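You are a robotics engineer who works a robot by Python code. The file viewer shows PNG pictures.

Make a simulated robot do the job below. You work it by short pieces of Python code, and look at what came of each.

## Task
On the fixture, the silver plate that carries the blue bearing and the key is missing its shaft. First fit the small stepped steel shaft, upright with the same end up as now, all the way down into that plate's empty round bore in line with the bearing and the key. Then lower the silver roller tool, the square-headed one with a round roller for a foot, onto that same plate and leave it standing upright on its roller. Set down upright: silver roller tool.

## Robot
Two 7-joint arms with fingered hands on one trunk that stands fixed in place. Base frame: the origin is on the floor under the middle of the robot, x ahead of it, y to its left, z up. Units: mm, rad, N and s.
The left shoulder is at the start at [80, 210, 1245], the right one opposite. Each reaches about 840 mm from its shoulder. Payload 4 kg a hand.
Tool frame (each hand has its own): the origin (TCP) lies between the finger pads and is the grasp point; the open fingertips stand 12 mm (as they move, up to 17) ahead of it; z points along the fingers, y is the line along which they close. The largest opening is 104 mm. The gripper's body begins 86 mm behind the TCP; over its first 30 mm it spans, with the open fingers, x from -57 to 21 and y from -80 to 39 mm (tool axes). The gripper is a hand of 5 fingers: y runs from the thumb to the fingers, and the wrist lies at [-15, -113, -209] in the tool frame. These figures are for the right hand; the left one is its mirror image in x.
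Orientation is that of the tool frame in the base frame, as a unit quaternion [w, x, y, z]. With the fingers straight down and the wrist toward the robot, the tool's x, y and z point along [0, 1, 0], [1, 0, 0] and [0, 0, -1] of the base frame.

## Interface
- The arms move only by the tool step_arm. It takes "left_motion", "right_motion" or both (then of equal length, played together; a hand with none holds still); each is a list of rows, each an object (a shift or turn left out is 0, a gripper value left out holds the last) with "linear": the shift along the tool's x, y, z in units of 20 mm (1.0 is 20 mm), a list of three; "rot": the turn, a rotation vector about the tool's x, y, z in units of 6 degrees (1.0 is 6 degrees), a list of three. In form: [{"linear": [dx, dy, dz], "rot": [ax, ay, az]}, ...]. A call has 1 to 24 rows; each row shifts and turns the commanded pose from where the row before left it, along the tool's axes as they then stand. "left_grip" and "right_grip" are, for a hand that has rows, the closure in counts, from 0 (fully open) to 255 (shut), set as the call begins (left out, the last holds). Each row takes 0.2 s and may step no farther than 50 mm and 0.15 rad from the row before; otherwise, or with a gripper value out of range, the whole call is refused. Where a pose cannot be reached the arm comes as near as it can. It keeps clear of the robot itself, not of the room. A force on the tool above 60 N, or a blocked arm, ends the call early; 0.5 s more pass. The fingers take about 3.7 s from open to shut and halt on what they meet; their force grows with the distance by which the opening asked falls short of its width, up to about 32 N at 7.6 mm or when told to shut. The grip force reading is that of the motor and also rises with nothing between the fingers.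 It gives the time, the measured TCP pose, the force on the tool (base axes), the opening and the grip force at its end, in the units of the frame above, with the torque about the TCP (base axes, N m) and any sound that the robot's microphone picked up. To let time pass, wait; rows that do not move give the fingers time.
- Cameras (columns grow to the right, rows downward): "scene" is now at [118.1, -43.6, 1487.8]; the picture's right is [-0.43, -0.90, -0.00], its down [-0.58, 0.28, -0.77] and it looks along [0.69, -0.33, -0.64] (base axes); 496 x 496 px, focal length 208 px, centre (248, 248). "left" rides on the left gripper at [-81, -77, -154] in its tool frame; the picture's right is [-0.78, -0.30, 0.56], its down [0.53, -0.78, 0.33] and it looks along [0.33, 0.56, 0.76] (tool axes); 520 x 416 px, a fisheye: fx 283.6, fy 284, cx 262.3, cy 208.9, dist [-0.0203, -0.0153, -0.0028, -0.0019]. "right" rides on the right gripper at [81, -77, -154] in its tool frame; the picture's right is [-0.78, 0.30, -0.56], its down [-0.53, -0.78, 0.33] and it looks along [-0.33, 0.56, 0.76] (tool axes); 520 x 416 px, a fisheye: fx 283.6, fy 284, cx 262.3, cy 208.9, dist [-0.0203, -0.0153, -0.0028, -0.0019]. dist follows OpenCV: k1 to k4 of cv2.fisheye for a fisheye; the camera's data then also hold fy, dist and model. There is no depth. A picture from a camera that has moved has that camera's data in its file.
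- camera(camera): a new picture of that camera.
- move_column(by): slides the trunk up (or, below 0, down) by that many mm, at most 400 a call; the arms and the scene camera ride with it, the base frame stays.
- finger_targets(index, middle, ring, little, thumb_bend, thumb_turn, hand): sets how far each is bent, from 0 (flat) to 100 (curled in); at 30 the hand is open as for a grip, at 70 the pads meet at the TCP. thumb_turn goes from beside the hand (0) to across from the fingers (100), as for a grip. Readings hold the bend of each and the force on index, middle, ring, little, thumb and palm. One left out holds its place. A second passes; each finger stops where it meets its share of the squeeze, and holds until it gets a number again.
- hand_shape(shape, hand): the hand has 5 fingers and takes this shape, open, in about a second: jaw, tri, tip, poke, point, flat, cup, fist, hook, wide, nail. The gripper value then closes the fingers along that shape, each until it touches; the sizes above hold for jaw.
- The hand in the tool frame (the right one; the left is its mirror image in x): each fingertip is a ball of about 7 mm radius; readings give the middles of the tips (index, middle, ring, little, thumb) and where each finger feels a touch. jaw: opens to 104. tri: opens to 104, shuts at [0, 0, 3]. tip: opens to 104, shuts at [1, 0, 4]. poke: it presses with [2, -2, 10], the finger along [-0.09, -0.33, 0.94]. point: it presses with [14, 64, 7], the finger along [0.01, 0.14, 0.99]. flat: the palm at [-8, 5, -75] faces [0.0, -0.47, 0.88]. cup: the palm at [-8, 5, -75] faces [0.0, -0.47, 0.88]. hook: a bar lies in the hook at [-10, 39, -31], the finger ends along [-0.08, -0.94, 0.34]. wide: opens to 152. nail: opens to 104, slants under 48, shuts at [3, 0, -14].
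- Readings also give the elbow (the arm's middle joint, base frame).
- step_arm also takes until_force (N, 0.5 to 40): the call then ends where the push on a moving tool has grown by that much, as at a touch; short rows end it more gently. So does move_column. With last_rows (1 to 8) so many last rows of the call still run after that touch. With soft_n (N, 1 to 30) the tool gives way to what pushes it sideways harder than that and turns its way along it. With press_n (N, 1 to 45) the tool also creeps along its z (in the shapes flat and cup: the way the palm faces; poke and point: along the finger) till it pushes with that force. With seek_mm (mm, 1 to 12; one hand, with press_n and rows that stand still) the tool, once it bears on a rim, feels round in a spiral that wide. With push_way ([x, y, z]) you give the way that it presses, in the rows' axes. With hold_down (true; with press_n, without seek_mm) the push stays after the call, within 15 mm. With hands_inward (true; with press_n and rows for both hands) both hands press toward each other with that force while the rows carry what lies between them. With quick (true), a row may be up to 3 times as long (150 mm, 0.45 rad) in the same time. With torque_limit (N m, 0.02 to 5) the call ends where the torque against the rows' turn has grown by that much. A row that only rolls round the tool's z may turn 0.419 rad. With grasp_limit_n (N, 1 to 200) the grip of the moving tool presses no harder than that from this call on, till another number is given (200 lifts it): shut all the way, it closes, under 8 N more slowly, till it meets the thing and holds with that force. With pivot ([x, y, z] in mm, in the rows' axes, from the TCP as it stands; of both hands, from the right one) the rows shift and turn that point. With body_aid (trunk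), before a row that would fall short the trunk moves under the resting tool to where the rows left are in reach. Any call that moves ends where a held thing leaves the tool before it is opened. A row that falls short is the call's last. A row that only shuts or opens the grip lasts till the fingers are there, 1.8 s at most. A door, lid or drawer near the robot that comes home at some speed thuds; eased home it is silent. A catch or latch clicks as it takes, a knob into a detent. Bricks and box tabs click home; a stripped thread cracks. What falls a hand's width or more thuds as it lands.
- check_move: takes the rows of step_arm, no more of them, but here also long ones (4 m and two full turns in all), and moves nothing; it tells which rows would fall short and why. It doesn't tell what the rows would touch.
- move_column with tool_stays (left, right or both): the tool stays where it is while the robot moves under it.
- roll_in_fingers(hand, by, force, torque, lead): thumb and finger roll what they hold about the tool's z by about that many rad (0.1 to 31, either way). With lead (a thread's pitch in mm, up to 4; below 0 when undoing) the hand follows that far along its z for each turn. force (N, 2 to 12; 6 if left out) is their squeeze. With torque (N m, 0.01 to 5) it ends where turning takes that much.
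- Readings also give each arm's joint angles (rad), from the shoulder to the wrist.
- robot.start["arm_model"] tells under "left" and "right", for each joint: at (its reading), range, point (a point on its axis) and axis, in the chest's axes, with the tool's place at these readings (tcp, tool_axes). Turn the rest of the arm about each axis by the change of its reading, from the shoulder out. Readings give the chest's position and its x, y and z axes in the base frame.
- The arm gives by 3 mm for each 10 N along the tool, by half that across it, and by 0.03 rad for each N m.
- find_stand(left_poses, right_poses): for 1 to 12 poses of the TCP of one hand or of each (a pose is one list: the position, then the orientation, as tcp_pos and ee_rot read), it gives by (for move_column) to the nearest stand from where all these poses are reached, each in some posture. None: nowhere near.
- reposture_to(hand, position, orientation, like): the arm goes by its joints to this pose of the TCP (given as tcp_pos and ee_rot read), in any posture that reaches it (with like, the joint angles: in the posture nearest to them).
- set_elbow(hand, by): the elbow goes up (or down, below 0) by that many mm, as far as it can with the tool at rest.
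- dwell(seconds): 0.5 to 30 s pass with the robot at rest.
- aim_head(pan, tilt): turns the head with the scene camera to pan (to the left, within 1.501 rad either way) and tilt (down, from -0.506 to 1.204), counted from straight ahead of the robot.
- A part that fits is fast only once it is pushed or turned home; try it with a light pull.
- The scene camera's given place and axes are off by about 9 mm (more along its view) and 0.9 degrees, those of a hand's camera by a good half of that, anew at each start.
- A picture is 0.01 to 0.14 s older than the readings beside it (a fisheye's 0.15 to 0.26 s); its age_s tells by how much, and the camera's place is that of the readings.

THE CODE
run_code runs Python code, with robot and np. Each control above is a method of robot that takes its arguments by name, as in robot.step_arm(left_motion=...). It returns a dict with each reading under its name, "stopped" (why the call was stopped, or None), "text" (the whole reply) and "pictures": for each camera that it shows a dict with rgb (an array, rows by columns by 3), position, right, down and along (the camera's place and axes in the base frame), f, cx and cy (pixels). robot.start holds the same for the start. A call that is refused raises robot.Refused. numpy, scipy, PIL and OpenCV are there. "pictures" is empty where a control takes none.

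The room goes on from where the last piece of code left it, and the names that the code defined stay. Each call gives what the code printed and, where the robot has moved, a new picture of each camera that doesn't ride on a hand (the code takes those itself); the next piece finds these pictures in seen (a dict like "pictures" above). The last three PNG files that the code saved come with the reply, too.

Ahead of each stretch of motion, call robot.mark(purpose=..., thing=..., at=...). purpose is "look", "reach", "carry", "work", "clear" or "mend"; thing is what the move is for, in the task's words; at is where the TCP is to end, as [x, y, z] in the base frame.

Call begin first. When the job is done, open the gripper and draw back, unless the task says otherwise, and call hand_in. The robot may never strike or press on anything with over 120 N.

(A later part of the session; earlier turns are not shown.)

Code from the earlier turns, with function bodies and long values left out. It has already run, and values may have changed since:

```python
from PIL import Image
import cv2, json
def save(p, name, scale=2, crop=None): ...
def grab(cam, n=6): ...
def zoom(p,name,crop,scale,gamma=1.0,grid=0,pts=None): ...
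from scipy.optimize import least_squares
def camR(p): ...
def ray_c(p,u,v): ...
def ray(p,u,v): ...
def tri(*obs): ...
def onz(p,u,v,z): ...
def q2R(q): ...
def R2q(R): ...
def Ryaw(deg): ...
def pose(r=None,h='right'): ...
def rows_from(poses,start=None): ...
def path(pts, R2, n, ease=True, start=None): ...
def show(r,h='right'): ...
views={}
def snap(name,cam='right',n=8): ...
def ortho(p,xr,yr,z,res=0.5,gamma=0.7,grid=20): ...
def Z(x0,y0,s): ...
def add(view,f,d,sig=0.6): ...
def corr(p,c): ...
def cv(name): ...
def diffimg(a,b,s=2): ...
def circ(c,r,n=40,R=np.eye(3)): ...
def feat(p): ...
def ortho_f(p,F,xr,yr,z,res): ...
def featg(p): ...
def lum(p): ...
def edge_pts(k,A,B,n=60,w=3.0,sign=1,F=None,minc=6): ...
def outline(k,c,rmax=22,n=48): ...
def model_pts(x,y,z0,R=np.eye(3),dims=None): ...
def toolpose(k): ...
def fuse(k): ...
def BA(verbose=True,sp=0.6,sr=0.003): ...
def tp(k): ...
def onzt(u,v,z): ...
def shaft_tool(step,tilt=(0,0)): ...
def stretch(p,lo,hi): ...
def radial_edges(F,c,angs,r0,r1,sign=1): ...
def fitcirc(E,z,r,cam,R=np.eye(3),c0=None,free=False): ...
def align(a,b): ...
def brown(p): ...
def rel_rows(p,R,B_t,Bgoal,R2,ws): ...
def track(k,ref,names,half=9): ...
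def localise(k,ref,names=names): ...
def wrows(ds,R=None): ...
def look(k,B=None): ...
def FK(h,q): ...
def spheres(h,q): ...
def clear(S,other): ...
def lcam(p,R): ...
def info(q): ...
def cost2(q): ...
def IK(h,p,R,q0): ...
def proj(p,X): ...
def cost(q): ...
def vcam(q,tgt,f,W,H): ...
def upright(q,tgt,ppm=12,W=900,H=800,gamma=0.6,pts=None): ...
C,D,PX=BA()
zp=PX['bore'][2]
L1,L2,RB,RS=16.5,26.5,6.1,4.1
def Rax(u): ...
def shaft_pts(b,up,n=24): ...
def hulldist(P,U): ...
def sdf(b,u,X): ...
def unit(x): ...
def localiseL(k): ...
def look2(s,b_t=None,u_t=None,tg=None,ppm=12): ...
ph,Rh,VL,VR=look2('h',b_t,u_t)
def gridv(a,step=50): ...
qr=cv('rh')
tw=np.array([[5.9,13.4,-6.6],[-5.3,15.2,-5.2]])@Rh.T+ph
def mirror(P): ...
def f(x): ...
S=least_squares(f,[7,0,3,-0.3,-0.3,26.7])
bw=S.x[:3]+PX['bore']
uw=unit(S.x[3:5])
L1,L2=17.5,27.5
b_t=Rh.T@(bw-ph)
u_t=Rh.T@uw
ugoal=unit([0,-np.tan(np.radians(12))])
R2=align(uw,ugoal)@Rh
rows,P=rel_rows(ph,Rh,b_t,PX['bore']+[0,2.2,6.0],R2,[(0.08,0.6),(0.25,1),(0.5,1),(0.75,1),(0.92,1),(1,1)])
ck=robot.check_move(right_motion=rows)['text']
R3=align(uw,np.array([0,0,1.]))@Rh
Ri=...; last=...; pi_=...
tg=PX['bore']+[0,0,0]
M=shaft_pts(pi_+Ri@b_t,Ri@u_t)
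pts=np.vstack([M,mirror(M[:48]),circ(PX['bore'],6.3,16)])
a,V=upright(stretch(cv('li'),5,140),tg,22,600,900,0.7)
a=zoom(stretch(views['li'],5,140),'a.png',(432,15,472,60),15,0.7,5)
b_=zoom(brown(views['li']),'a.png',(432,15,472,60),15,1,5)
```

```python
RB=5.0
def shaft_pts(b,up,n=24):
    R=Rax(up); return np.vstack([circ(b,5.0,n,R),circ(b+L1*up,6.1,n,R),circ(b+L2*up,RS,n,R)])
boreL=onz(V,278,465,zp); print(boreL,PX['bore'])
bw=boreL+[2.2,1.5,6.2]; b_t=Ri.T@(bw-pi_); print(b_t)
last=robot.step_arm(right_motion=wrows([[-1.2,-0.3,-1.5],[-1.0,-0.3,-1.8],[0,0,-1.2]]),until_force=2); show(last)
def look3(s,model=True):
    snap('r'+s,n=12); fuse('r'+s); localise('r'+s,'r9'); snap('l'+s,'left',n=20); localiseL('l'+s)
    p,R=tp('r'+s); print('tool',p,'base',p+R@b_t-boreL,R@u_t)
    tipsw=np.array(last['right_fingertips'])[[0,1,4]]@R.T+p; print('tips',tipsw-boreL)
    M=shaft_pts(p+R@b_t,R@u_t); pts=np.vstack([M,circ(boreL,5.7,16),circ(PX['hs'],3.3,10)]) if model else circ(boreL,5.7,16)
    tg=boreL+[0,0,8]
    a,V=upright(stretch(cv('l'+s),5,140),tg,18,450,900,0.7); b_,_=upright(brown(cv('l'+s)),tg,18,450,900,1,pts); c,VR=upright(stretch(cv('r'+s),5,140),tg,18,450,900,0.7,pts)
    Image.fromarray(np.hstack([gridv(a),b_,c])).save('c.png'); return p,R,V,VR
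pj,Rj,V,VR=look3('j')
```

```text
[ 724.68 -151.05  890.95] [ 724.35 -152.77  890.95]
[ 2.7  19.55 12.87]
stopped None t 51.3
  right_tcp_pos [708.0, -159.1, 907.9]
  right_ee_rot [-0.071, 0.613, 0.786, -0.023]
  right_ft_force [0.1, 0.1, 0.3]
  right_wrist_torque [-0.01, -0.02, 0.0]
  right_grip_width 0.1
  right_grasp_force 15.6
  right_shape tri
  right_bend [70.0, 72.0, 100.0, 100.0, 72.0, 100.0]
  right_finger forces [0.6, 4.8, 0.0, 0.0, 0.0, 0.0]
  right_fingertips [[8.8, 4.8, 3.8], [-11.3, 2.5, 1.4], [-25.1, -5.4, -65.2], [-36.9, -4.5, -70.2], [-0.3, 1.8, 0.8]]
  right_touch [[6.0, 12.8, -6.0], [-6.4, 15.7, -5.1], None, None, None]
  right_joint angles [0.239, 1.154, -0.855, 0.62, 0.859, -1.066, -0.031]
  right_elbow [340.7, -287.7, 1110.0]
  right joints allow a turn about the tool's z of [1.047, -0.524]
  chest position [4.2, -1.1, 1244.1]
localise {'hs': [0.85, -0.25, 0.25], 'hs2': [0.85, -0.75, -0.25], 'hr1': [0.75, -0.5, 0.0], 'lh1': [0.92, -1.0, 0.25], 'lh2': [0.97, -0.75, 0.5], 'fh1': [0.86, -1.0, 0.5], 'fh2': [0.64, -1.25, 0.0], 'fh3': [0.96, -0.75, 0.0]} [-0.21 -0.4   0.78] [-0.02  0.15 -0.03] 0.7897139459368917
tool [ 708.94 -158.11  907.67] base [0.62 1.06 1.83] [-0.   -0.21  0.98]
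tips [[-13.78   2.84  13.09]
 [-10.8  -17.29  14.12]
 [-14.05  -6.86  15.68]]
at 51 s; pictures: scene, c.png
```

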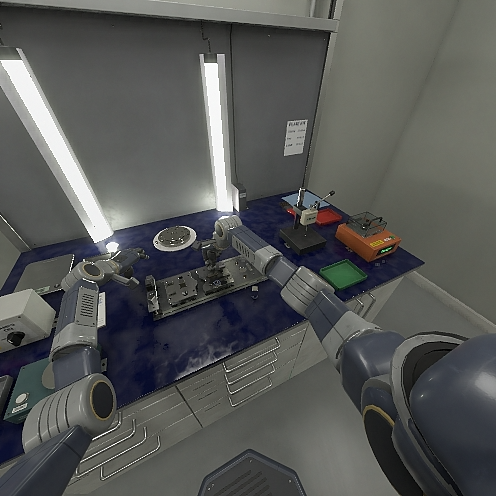

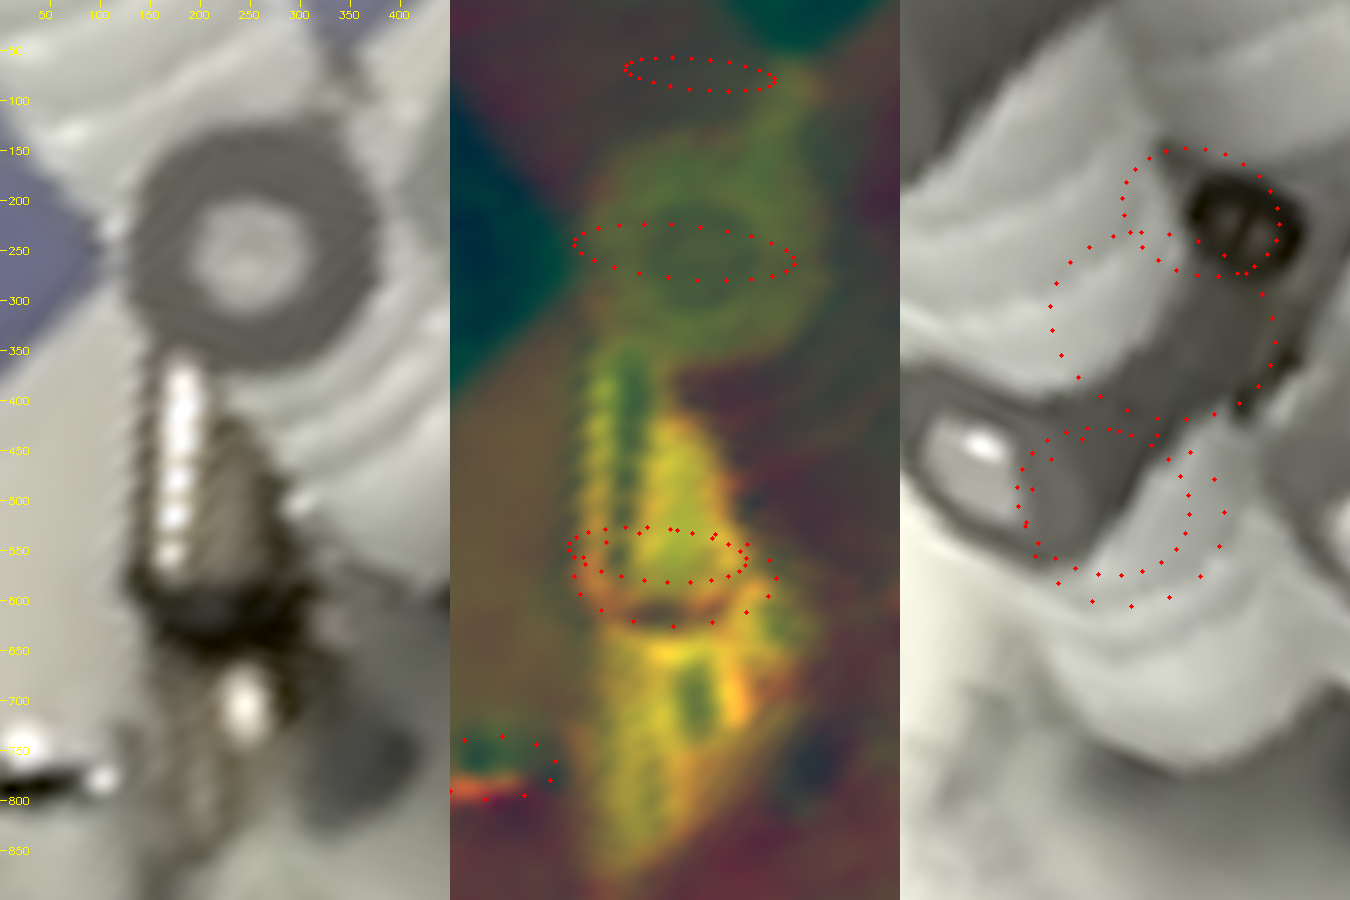

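```python
robot.mark(purpose='work',thing='small stepped steel shaft',at=(pj+[-0.4,-1.2,-5]).round(1).tolist())
last=robot.step_arm(right_motion=wrows([[-0.2,-0.3,-0.9],[-0.2,-0.4,-0.9],[0,-0.3,-0.8],[0,-0.2,-0.8],[0,0,-0.8],[0,0,-0.8]]),until_force=2); show(last)
pk,Rk,V,VR=look3('k')
```

```text
stopped stopped in row 4 (right hand): the force on the tool changed by as much as was asked; the commanded pose now lies on the row's line, as far along as the tool got t 52.7
  right_tcp_pos [706.2, -158.9, 908.3]
  right_ee_rot [-0.071, 0.613, 0.786, -0.023]
  right_ft_force [-0.2, 0.0, 0.8]
  right_wrist_torque [-0.02, -0.01, 0.0]
  right_grip_width 0.1
  right_grasp_force 16.1
  right_shape tri
  right_bend [70.0, 72.0, 100.0, 100.0, 72.0, 100.0]
  right_finger forces [0.8, 4.9, 0.1, 0.1, 0.0, 0.0]
  right_fingertips [[8.8, 4.8, 3.8], [-11.3, 2.5, 1.4], [-25.1, -5.4, -65.2], [-36.9, -4.5, -70.2], [-0.3, 1.8, 0.8]]
  right_touch [[5.5, 12.9, -7.2], [-6.0, 15.6, -5.5], None, None, None]
  right_joint angles [0.244, 1.148, -0.853, 0.63, 0.855, -1.068, -0.03]
  right_elbow [336.7, -289.1, 1108.1]
  right joints allow a turn about the tool's z of [1.047, -0.524]
  chest position [4.0, -1.0, 1244.0]
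localise {'hs': [0.85, 0.25, 1.25], 'hs2': [0.85, -0.5, 1.0], 'hr1': [0.85, -0.25, 0.5], 'lh1': [0.93, -0.25, 1.5], 'lh2': [0.98, 0.0, 1.5], 'bear': [0.65, -0.5, 0.75], 'fh1': [0.83, -0.25, 0.0], 'fh3': [0.89, -0.25, 0.25]} [0.18 0.86 1.37] [ 0.01  0.1  -0.01] 0.5795257866726591
tool [ 706.91 -159.35  906.97] base [-1.43 -0.18  1.13] [-0.   -0.21  0.98]
tips [[-15.8    1.6   12.4 ]
 [-12.85 -18.53  13.4 ]
 [-16.08  -8.1   14.99]]
at 53 s; pictures: scene, c.png
```

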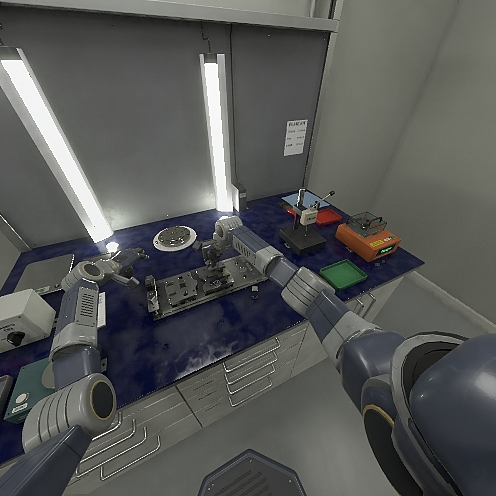

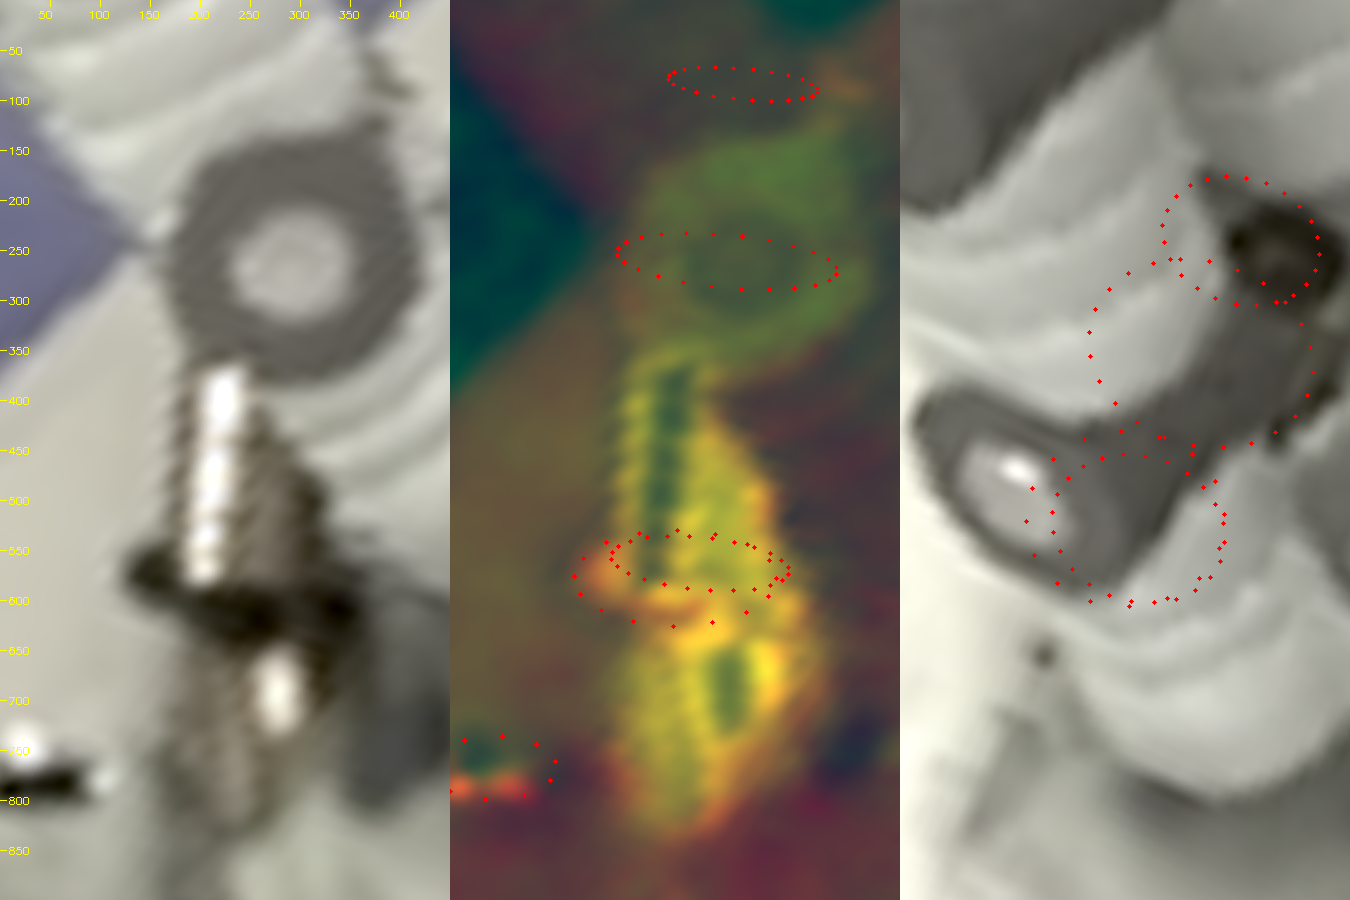

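```python
down_t=(pose()[1].T@np.array([0,0,-1.])).tolist()
last=robot.step_arm(right_motion=wrows([[0.4,0.25,0]]*4+[[0,0,0]]*3),press_n=2,push_way=down_t); show(last)
pl,Rl,V,VR=look3('l')
```

```text
stopped None t 54.2
  right_tcp_pos [708.1, -157.8, 908.2]
  right_ee_rot [-0.071, 0.613, 0.786, -0.023]
  right_ft_force [0.0, -0.3, 2.5]
  right_mean force [-0.91, 0.18, 2.34]
  right_wrist_torque [-0.01, 0.0, 0.04]
  right_grip_width 0.1
  right_grasp_force 16.1
  right_shape tri
  right_bend [70.0, 72.0, 100.0, 100.0, 72.0, 100.0]
  right_finger forces [0.9, 5.0, 0.1, 0.0, 0.1, 0.0]
  right_fingertips [[8.8, 4.8, 3.8], [-11.3, 2.5, 1.4], [-25.1, -5.4, -65.2], [-36.9, -4.5, -70.2], [-0.3, 1.8, 0.8]]
  right_touch [[6.4, 13.1, -6.9], [-5.5, 14.6, -4.4], None, None, None]
  right_joint angles [0.239, 1.152, -0.852, 0.614, 0.859, -1.063, -0.035]
  right_elbow [338.4, -289.6, 1113.2]
  right joints allow a turn about the tool's z of [1.047, -0.524]
  chest position [3.7, -1.0, 1244.1]
localise {'hs': [0.89, 0.5, 1.75], 'hs2': [0.86, 0.0, 1.5], 'hr1': [0.8, 0.5, 1.25], 'lh1': [0.95, 0.0, 1.75], 'lh2': [0.98, 0.25, 1.75], 'fh1': [0.84, 0.0, 1.75], 'fh2': [0.62, -0.75, 2.0], 'fh3': [0.95, -0.25, 1.5]} [0.23 1.03 0.55] [-0.04  0.17 -0.09] 0.7701865825493799
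tool [ 708.36 -159.23  906.78] base [ 0.04 -0.07  0.94] [-0.   -0.2   0.98]
tips [[-14.36   1.71  12.19]
 [-11.38 -18.41  13.23]
 [-14.63  -7.98  14.79]]
at 54 s; pictures: scene, c.png
```

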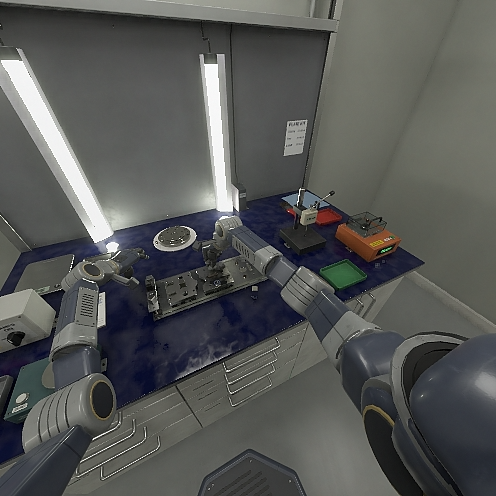

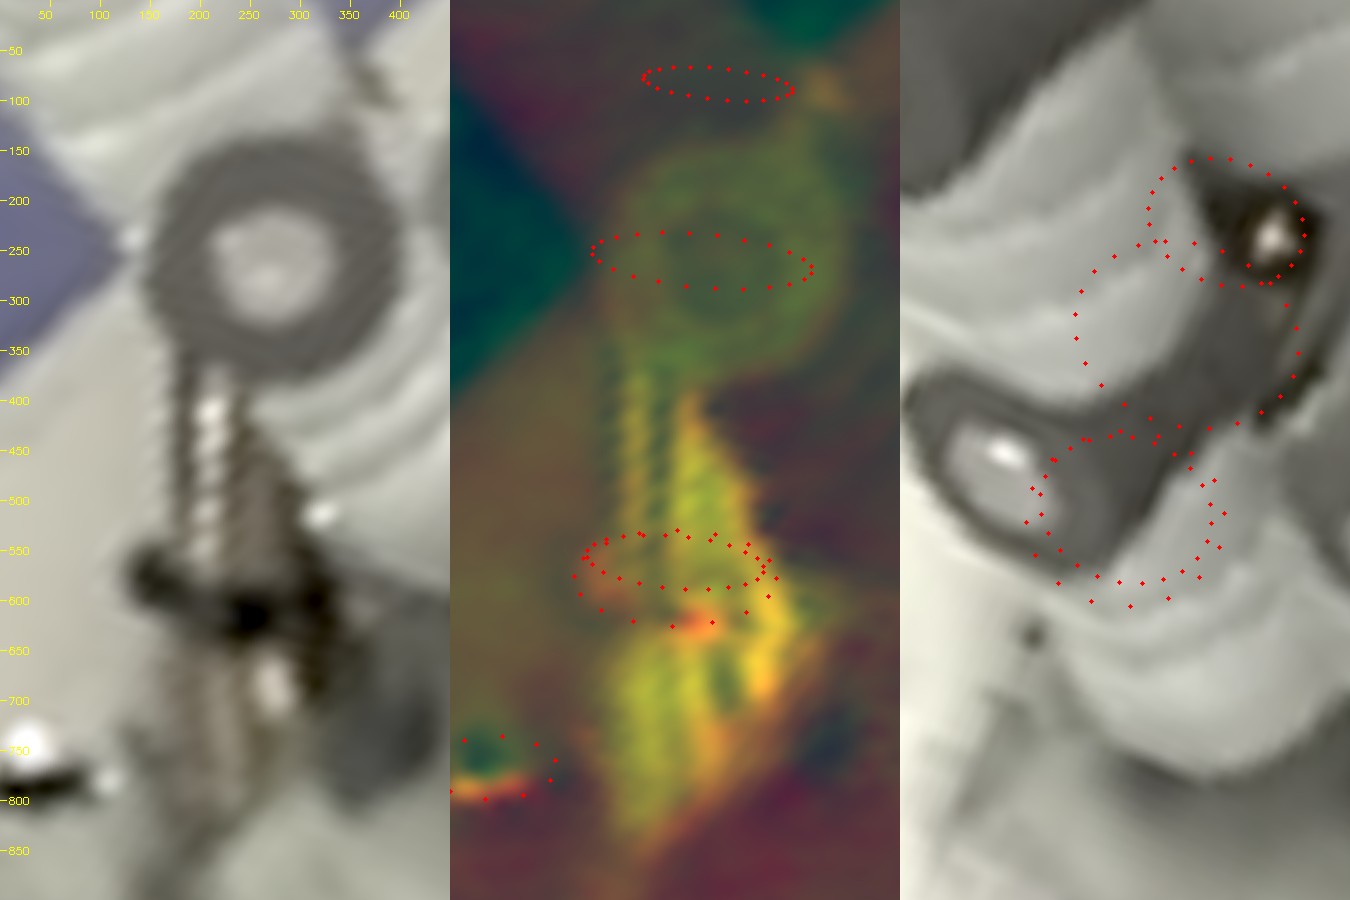

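```python
last=robot.step_arm(right_motion=wrows([[0.1,0.35,0.2],[0.15,0.35,0.1],[0.15,0.35,0],[0.1,0.35,0]]+[[0,0,0]]*3),press_n=1,push_way=down_t); show(last)
pm,Rm,V,VR=look3('m')
```

```text
stopped None t 56.1
  right_tcp_pos [708.7, -157.4, 908.1]
  right_ee_rot [-0.071, 0.613, 0.786, -0.023]
  right_ft_force [0.9, -0.3, 0.2]
  right_mean force [-0.03, 0.0, 0.27]
  right_wrist_torque [0.02, -0.01, -0.01]
  right_grip_width 0.1
  right_grasp_force 15.9
  right_shape tri
  right_bend [70.0, 72.0, 100.0, 100.0, 72.0, 100.0]
  right_finger forces [0.6, 5.2, 0.0, 0.0, 0.0, 0.1]
  right_fingertips [[8.8, 4.8, 3.8], [-11.3, 2.5, 1.4], [-25.1, -5.4, -65.2], [-36.9, -4.5, -70.2], [-0.3, 1.8, 0.8]]
  right_touch [[6.1, 12.5, -6.7], [-6.0, 15.1, -5.1], None, None, None]
  right_joint angles [0.234, 1.154, -0.85, 0.607, 0.859, -1.061, -0.037]
  right_elbow [334.4, -287.7, 1110.9]
  right joints allow a turn about the tool's z of [1.047, -0.524]
  chest position [4.2, -1.1, 1244.1]
localise {'hs': [0.83, 0.0, 1.25], 'hs2': [0.84, -0.5, 1.25], 'hr1': [0.75, -0.25, 0.75], 'lh1': [0.95, -0.5, 1.75], 'lh2': [0.96, -0.25, 1.75], 'fh1': [0.86, -0.5, 1.25], 'fh2': [0.64, -1.0, 1.0], 'fh3': [0.94, -0.5, 0.75]} [0.21 0.74 1.2 ] [-0.02  0.17 -0.09] 0.6753774081051009
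tool [ 709.15 -158.12  906.5 ] base [0.81 1.06 0.66] [-0.   -0.2   0.98]
tips [[-13.58   2.83  11.91]
 [-10.59 -17.29  12.95]
 [-13.85  -6.86  14.52]]
at 56 s; pictures: scene, c.png
```

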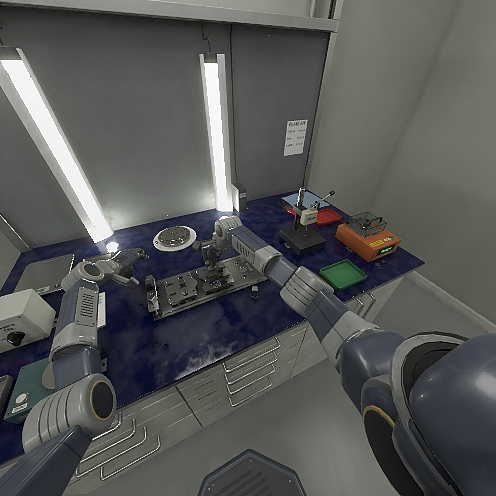

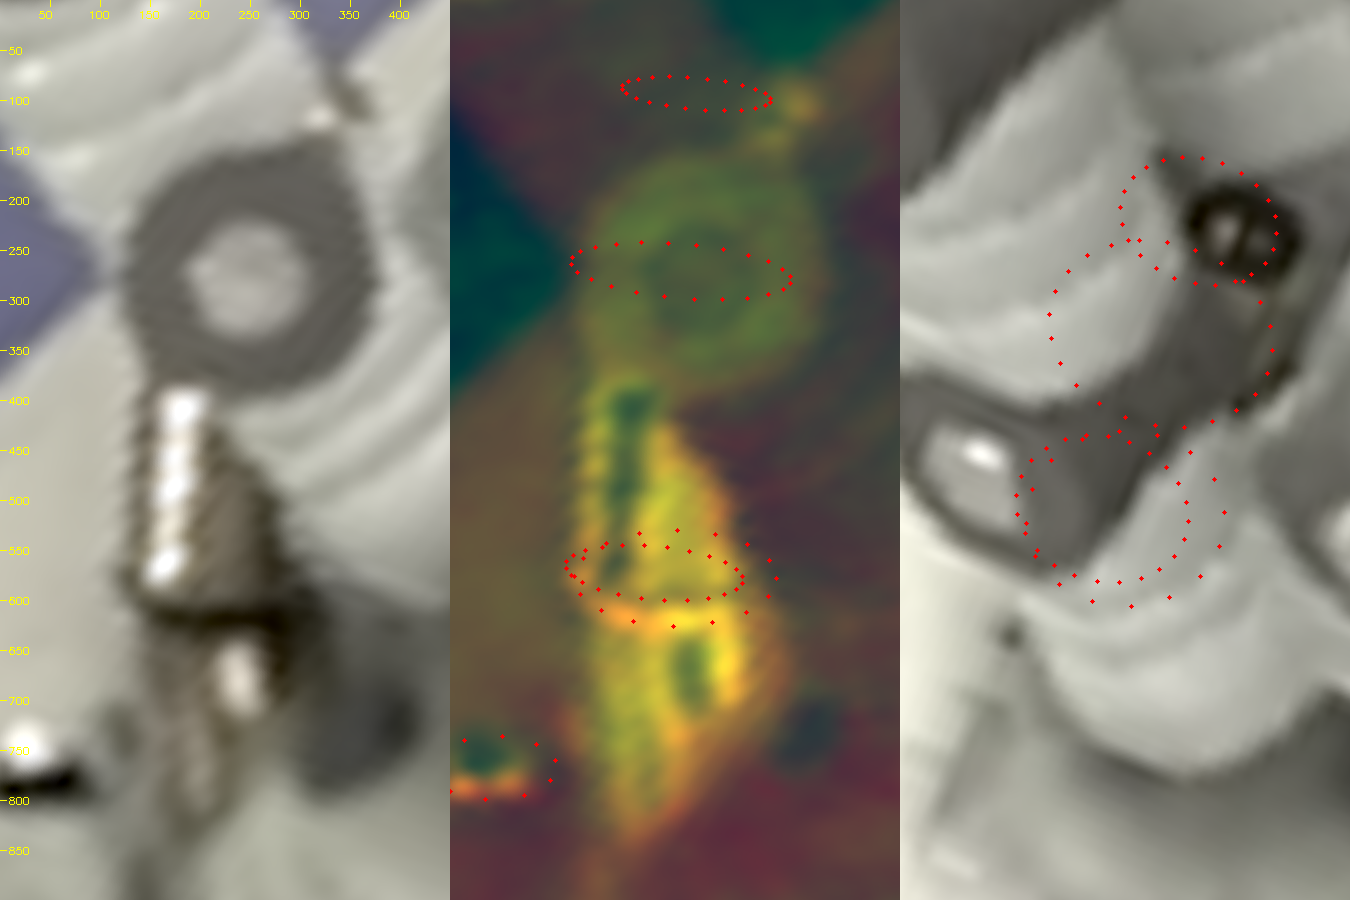

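```python
last=robot.step_arm(right_motion=wrows([[-0.15,-0.2,-0.3],[-0.15,-0.2,-0.3],[-0.1,-0.2,-0.2]]+[[0,0,0]]*3),press_n=2.5,push_way=down_t); show(last)
pn,Rn,V,VR=look3('n')
```

```text
stopped None t 57.5
  right_tcp_pos [708.2, -157.4, 907.8]
  right_ee_rot [-0.071, 0.613, 0.786, -0.022]
  right_ft_force [0.5, -0.2, 3.2]
  right_mean force [0.81, -0.46, 2.63]
  right_wrist_torque [0.02, -0.04, -0.03]
  right_grip_width 0.1
  right_grasp_force 15.9
  right_shape tri
  right_bend [70.0, 72.0, 100.0, 100.0, 73.0, 100.0]
  right_finger forces [1.6, 7.5, 0.0, 0.0, 0.0, 0.1]
  right_fingertips [[9.5, 4.2, 3.7], [-9.4, 2.0, 1.7], [-25.1, -5.4, -65.2], [-36.9, -4.5, -70.2], [-0.3, 1.8, 0.8]]
  right_touch [[6.5, 12.6, -7.2], [-5.5, 14.9, -5.4], None, None, None]
  right_joint angles [0.236, 1.15, -0.85, 0.614, 0.855, -1.059, -0.035]
  right_elbow [337.5, -289.6, 1111.6]
  right joints allow a turn about the tool's z of [1.047, -0.524]
  chest position [4.0, -1.1, 1244.0]
localise {'hs': [0.86, 0.25, 0.5], 'hs2': [0.84, -0.25, 0.5], 'hr1': [0.79, 0.0, 0.0], 'lh1': [0.93, -0.25, 1.0], 'lh2': [0.98, 0.0, 0.75], 'fh1': [0.84, -0.5, -0.5], 'fh2': [0.63, -0.75, -1.0], 'fh3': [0.95, -0.5, -0.25]} [0.02 0.78 0.95] [ 0.11  0.03 -0.07] 0.6737669674324949
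tool [ 708.99 -158.07  905.75] base [ 0.68  1.11 -0.07] [-0.   -0.21  0.98]
tips [[-14.46   3.41  11.4 ]
 [-11.73 -15.52  12.11]
 [-14.    -6.81  13.76]]
at 58 s; pictures: scene, c.png
```

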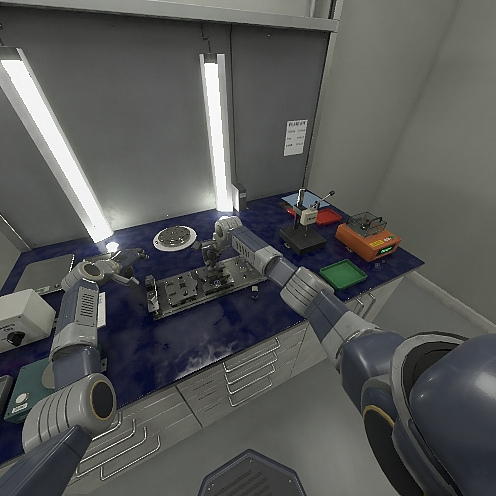

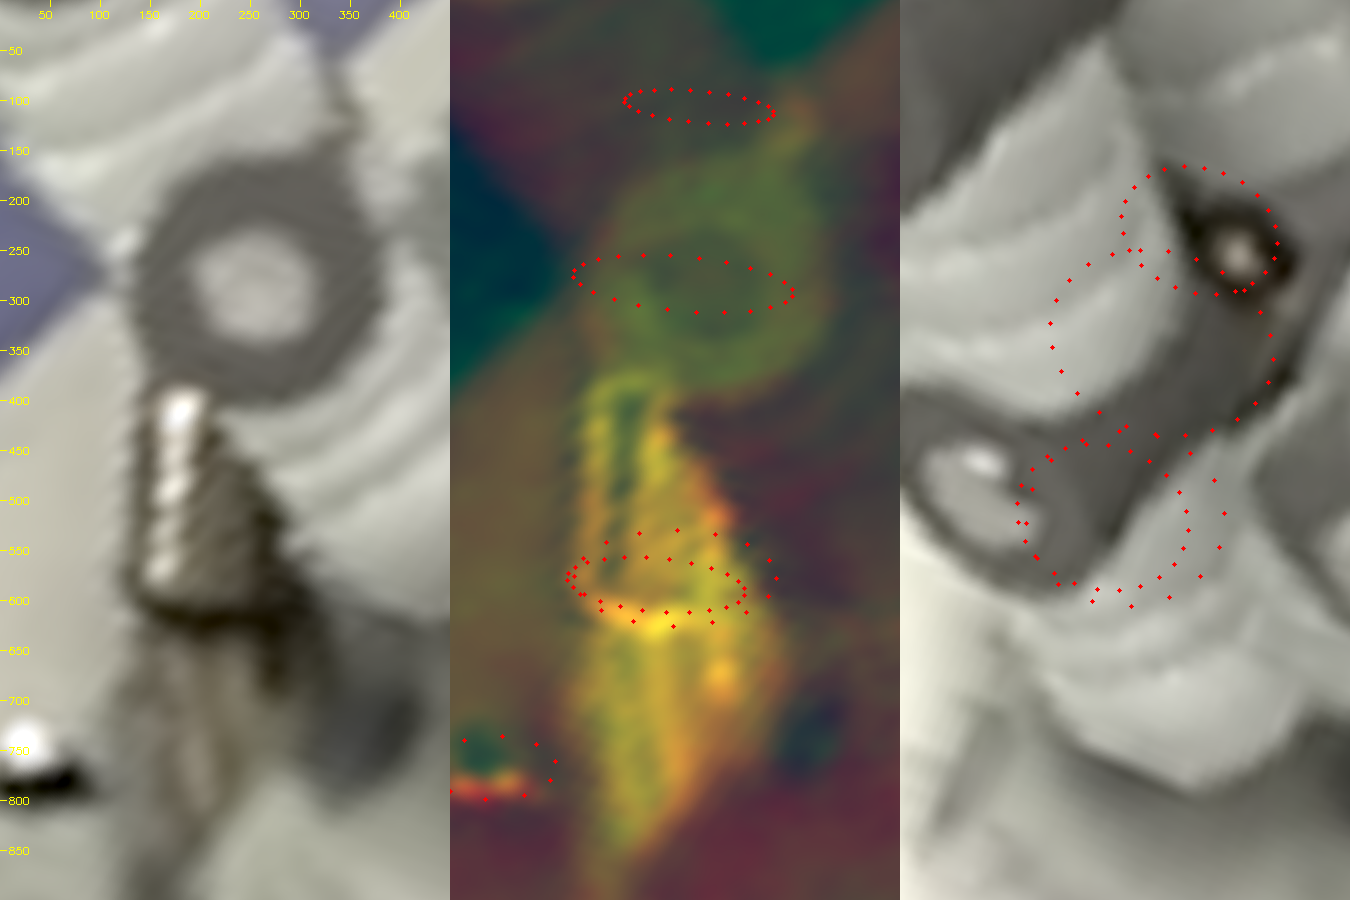

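```python
last=robot.step_arm(right_motion=wrows([[-0.1,-0.2,0.2],[-0.2,-0.25,0.1],[-0.2,-0.25,0],[-0.15,-0.2,0]]+[[0,0,0]]*3),press_n=1,push_way=down_t); show(last)
po,Ro,V,VR=look3('o')
```

```text
stopped None t 59.4
  right_tcp_pos [706.1, -159.8, 907.9]
  right_ee_rot [-0.071, 0.613, 0.786, -0.023]
  right_ft_force [0.5, 0.6, 0.9]
  right_mean force [0.51, 0.25, 0.98]
  right_wrist_torque [0.0, 0.0, 0.01]
  right_grip_width 0.1
  right_grasp_force 10.8
  right_shape tri
  right_bend [70.0, 71.0, 100.0, 100.0, 72.0, 100.0]
  right_finger forces [15.9, 8.0, 0.0, 0.1, 0.0, 0.1]
  right_fingertips [[10.5, 5.0, 4.1], [-10.0, 3.6, 2.8], [-24.5, -3.8, -64.8], [-36.9, -4.5, -70.2], [1.6, 2.2, 0.1]]
  right_touch [[5.9, 8.3, -2.0], [-4.3, 16.4, -5.8], None, None, None]
  right_joint angles [0.243, 1.148, -0.85, 0.625, 0.853, -1.068, -0.031]
  right_elbow [338.1, -287.7, 1111.5]
  right joints allow a turn about the tool's z of [1.047, -0.524]
  chest position [4.2, -1.1, 1244.1]
localise {'hs': [0.84, 0.0, 1.0], 'hs2': [0.84, -1.0, 0.5], 'hr1': [0.84, -0.25, 0.0], 'lh1': [0.93, -0.75, 1.0], 'lh2': [0.97, -0.5, 1.0], 'bear': [0.6, -0.75, 0.5], 'fh1': [0.92, -0.25, -0.5], 'fh3': [0.95, -0.5, -0.25]} [0.27 0.49 1.32] [0.03 0.08 0.08] 0.7653867564528899
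tool [ 707.35 -159.45  906.76] base [-0.97 -0.25  0.94] [-0.   -0.21  0.98]
tips [[-15.62   3.22  12.02]
 [-11.85 -17.02  11.77]
 [-15.62  -6.29  15.57]]
at 59 s; pictures: scene, c.png
```

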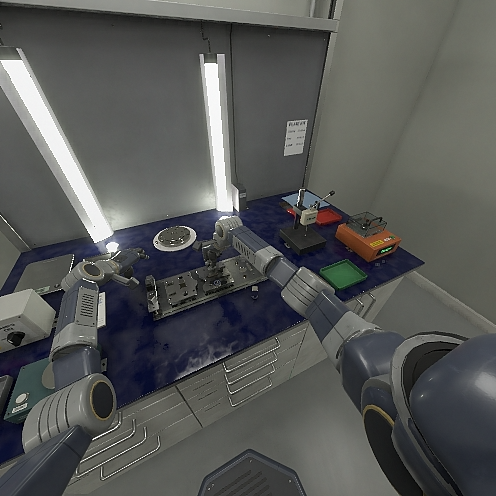

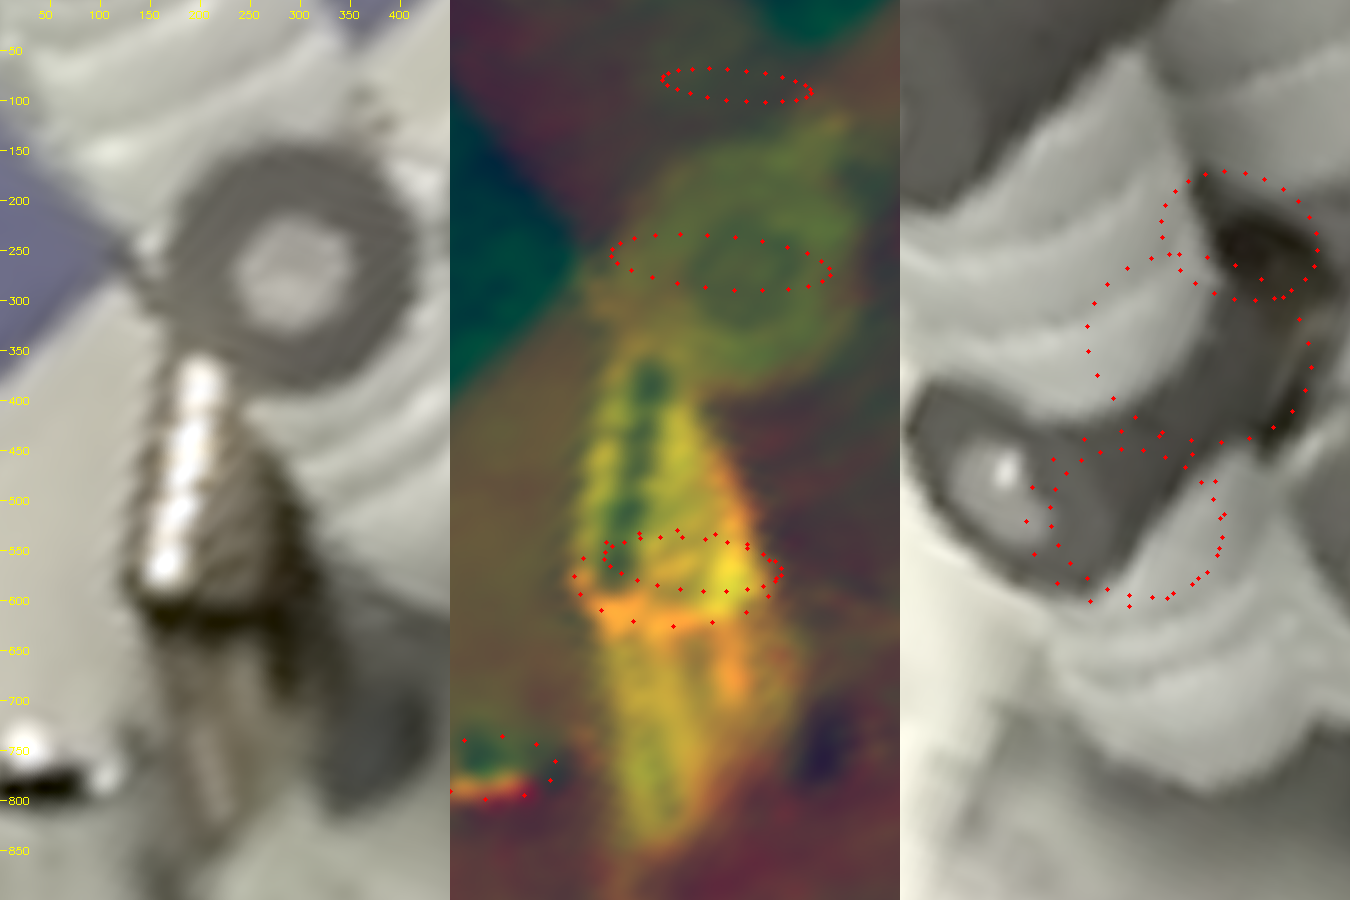

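```python
print('top',onz(VR,372,268,zp+26.5)-boreL,'grip',po+Ro@np.array([0.3,13.9,-6.2])-boreL)
R2=align(unit([-np.tan(np.radians(2.5)),-np.tan(np.radians(10))]),np.array([0,0,1.]))@Ro
bt_=Ro.T@(boreL+[-1.8,-1.3-0.6,0]-po)
ws=[(s,s) for s in (0.12,0.26,0.4,0.54,0.68,0.8,0.9,1)]
rows,P=rel_rows(po,Ro,bt_,boreL+[0,-0.6,0],R2,ws)
print(P[-1][0],robot.check_move(right_motion=rows)['text'])
way=(R2.T@np.array([0,0,-1.])).tolist()
last=robot.step_arm(right_motion=rows+[{}]*3,press_n=2.5,push_way=way); show(last)
pp,Rp,V,VR=look3('p')
```

```text
top [-2.78 -7.03 26.5 ] grip [-3.2  -4.95 20.29]
[ 709.87 -155.25  908.3 ] every row is in reach
right fingertips at the last pose, as now bent (base frame): [[712.0, -145.0, 903.0], [715.0, -164.0, 906.0], [724.0, -172.0, 975.0], [727.0, -183.0, 981.0], [712.0, -154.0, 909.0]]
stopped None t 61.8
  right_tcp_pos [710.2, -154.7, 908.0]
  right_ee_rot [-0.034, 0.617, 0.779, -0.107]
  right_ft_force [-0.4, 0.0, 3.2]
  right_mean force [-0.85, -0.19, 2.85]
  right_wrist_torque [0.02, -0.05, 0.02]
  right_grip_width 0.1
  right_grasp_force 16.2
  right_shape tri
  right_bend [70.0, 72.0, 100.0, 100.0, 73.0, 100.0]
  right_finger forces [2.9, 6.3, 0.0, 0.1, 0.0, 0.1]
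  right_fingertips [[9.1, 4.2, 4.3], [-9.5, 2.1, 2.7], [-24.5, -3.8, -64.8], [-36.9, -4.5, -70.2], [0.2, 1.9, -0.5]]
  right_touch [[5.5, 12.8, -7.0], [-6.7, 15.5, -6.5], None, None, None]
  right_joint angles [0.127, 1.229, -0.92, 0.501, 0.756, -1.114, 0.03]
  right_elbow [354.7, -262.1, 1134.2]
  right joints allow a turn about the tool's z of [0.873, -0.349]
  chest position [3.7, -0.9, 1244.1]
localise {'hs': [0.68, -0.5, 2.0], 'hr1': [0.82, -0.25, 1.0], 'lh1': [0.78, -0.75, 1.75], 'lh2': [0.98, -0.5, 1.5], 'fh1': [0.88, -0.5, 0.75], 'fh2': [0.87, 0.0, 1.25], 'fh3': [0.69, 0.0, 1.5]} [0.72 1.13 0.98] [0.04 0.14 0.13] 0.7448542952759062
tool [ 710.28 -155.2   907.41] base [ 1.24  1.13 -0.34] [ 0.04 -0.03  1.  ]
tips [[-13.36   5.04  10.67]
 [-10.62 -13.22  14.15]
 [-12.55  -3.47  16.54]]
at 62 s; pictures: scene, c.png
```

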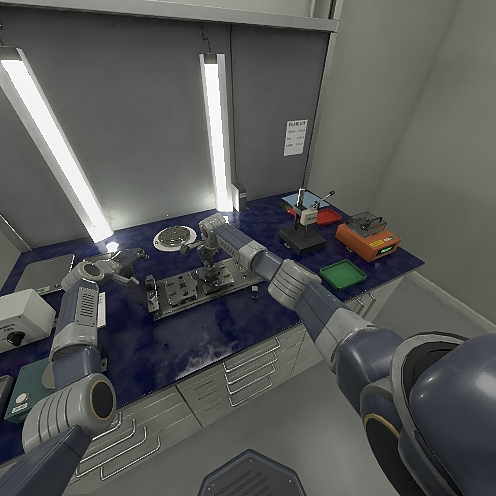

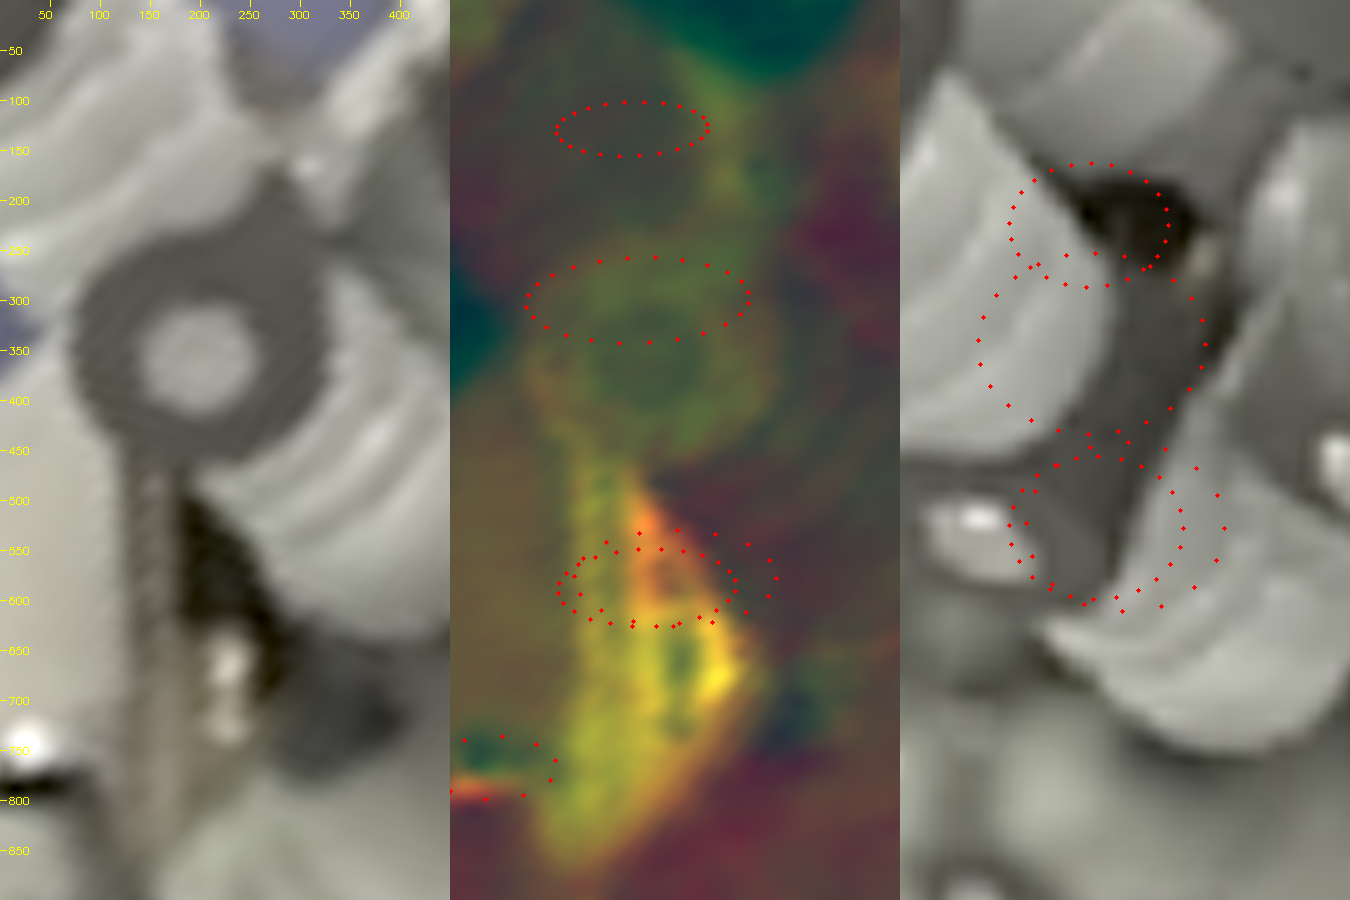

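```python
xr=(712,738); yr=(-165,-120); res=0.09
def om(k,g=0.7,lo=5,hi=150):
    a=ortho(stretch(cv(k),lo,hi),xr,yr,zp,res,g,5)
    for c,col in ((boreL,(255,0,0)),(PX['bore'],(0,255,0))):
        for X in circ(c,5.5,20): cv2.circle(a,(int((yr[1]-X[1])/res),int((xr[1]-X[0])/res)),1,col,-1)
    for X in circ(PX['hs'],3.2,12): cv2.circle(a,(int((yr[1]-X[1])/res),int((xr[1]-X[0])/res)),1,(0,255,0),-1)
    cv2.putText(a,k,(450,280),0,0.6,(255,255,0),1); return a
for k in ('l2','l9'): D[k]=D['l0']
localise('ra','r9'); localise('rb','r9')
Image.fromarray(np.vstack([np.hstack([om(k) for k in kk]) for kk in (('r9','li'),('lk','ll'),('ra','rb'),('lm','lo'))])).save('a.png')
Image.fromarray(np.vstack([np.hstack([om(k) for k in kk]) for kk in (('l0','l2'),('l9','r0'),('r1','r2'),('r3','lp'))])).save('b.png')
```

```text
localise {'hs2': [0.78, 0.25, 0.25], 'hr1': [0.71, 0.0, 0.0], 'lh1': [0.89, 0.25, 0.75], 'lh2': [0.68, 0.25, -0.5], 'fh1': [0.89, 0.75, 0.25], 'fh2': [0.94, 0.5, 0.75], 'fh3': [0.87, 0.5, 0.25]} [-0.18  0.29  0.1 ] [-0.05  0.06 -0.  ] 1.0928022138744373
localise {'hs': [0.67, 0.5, 0.75], 'hs2': [0.78, -0.5, 0.5], 'hr1': [0.74, -0.25, 0.0], 'lh1': [0.88, -0.5, 1.0], 'lh2': [0.66, -0.25, 2.25], 'fh1': [0.89, 0.0, -0.25], 'fh2': [0.68, -0.5, 0.25], 'fh3': [0.79, 0.0, -0.5]} [-0.3   0.29  1.73] [-0.13  0.11 -0.06] 1.2381510873503028
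at 62 s; pictures: a.png, b.png
```

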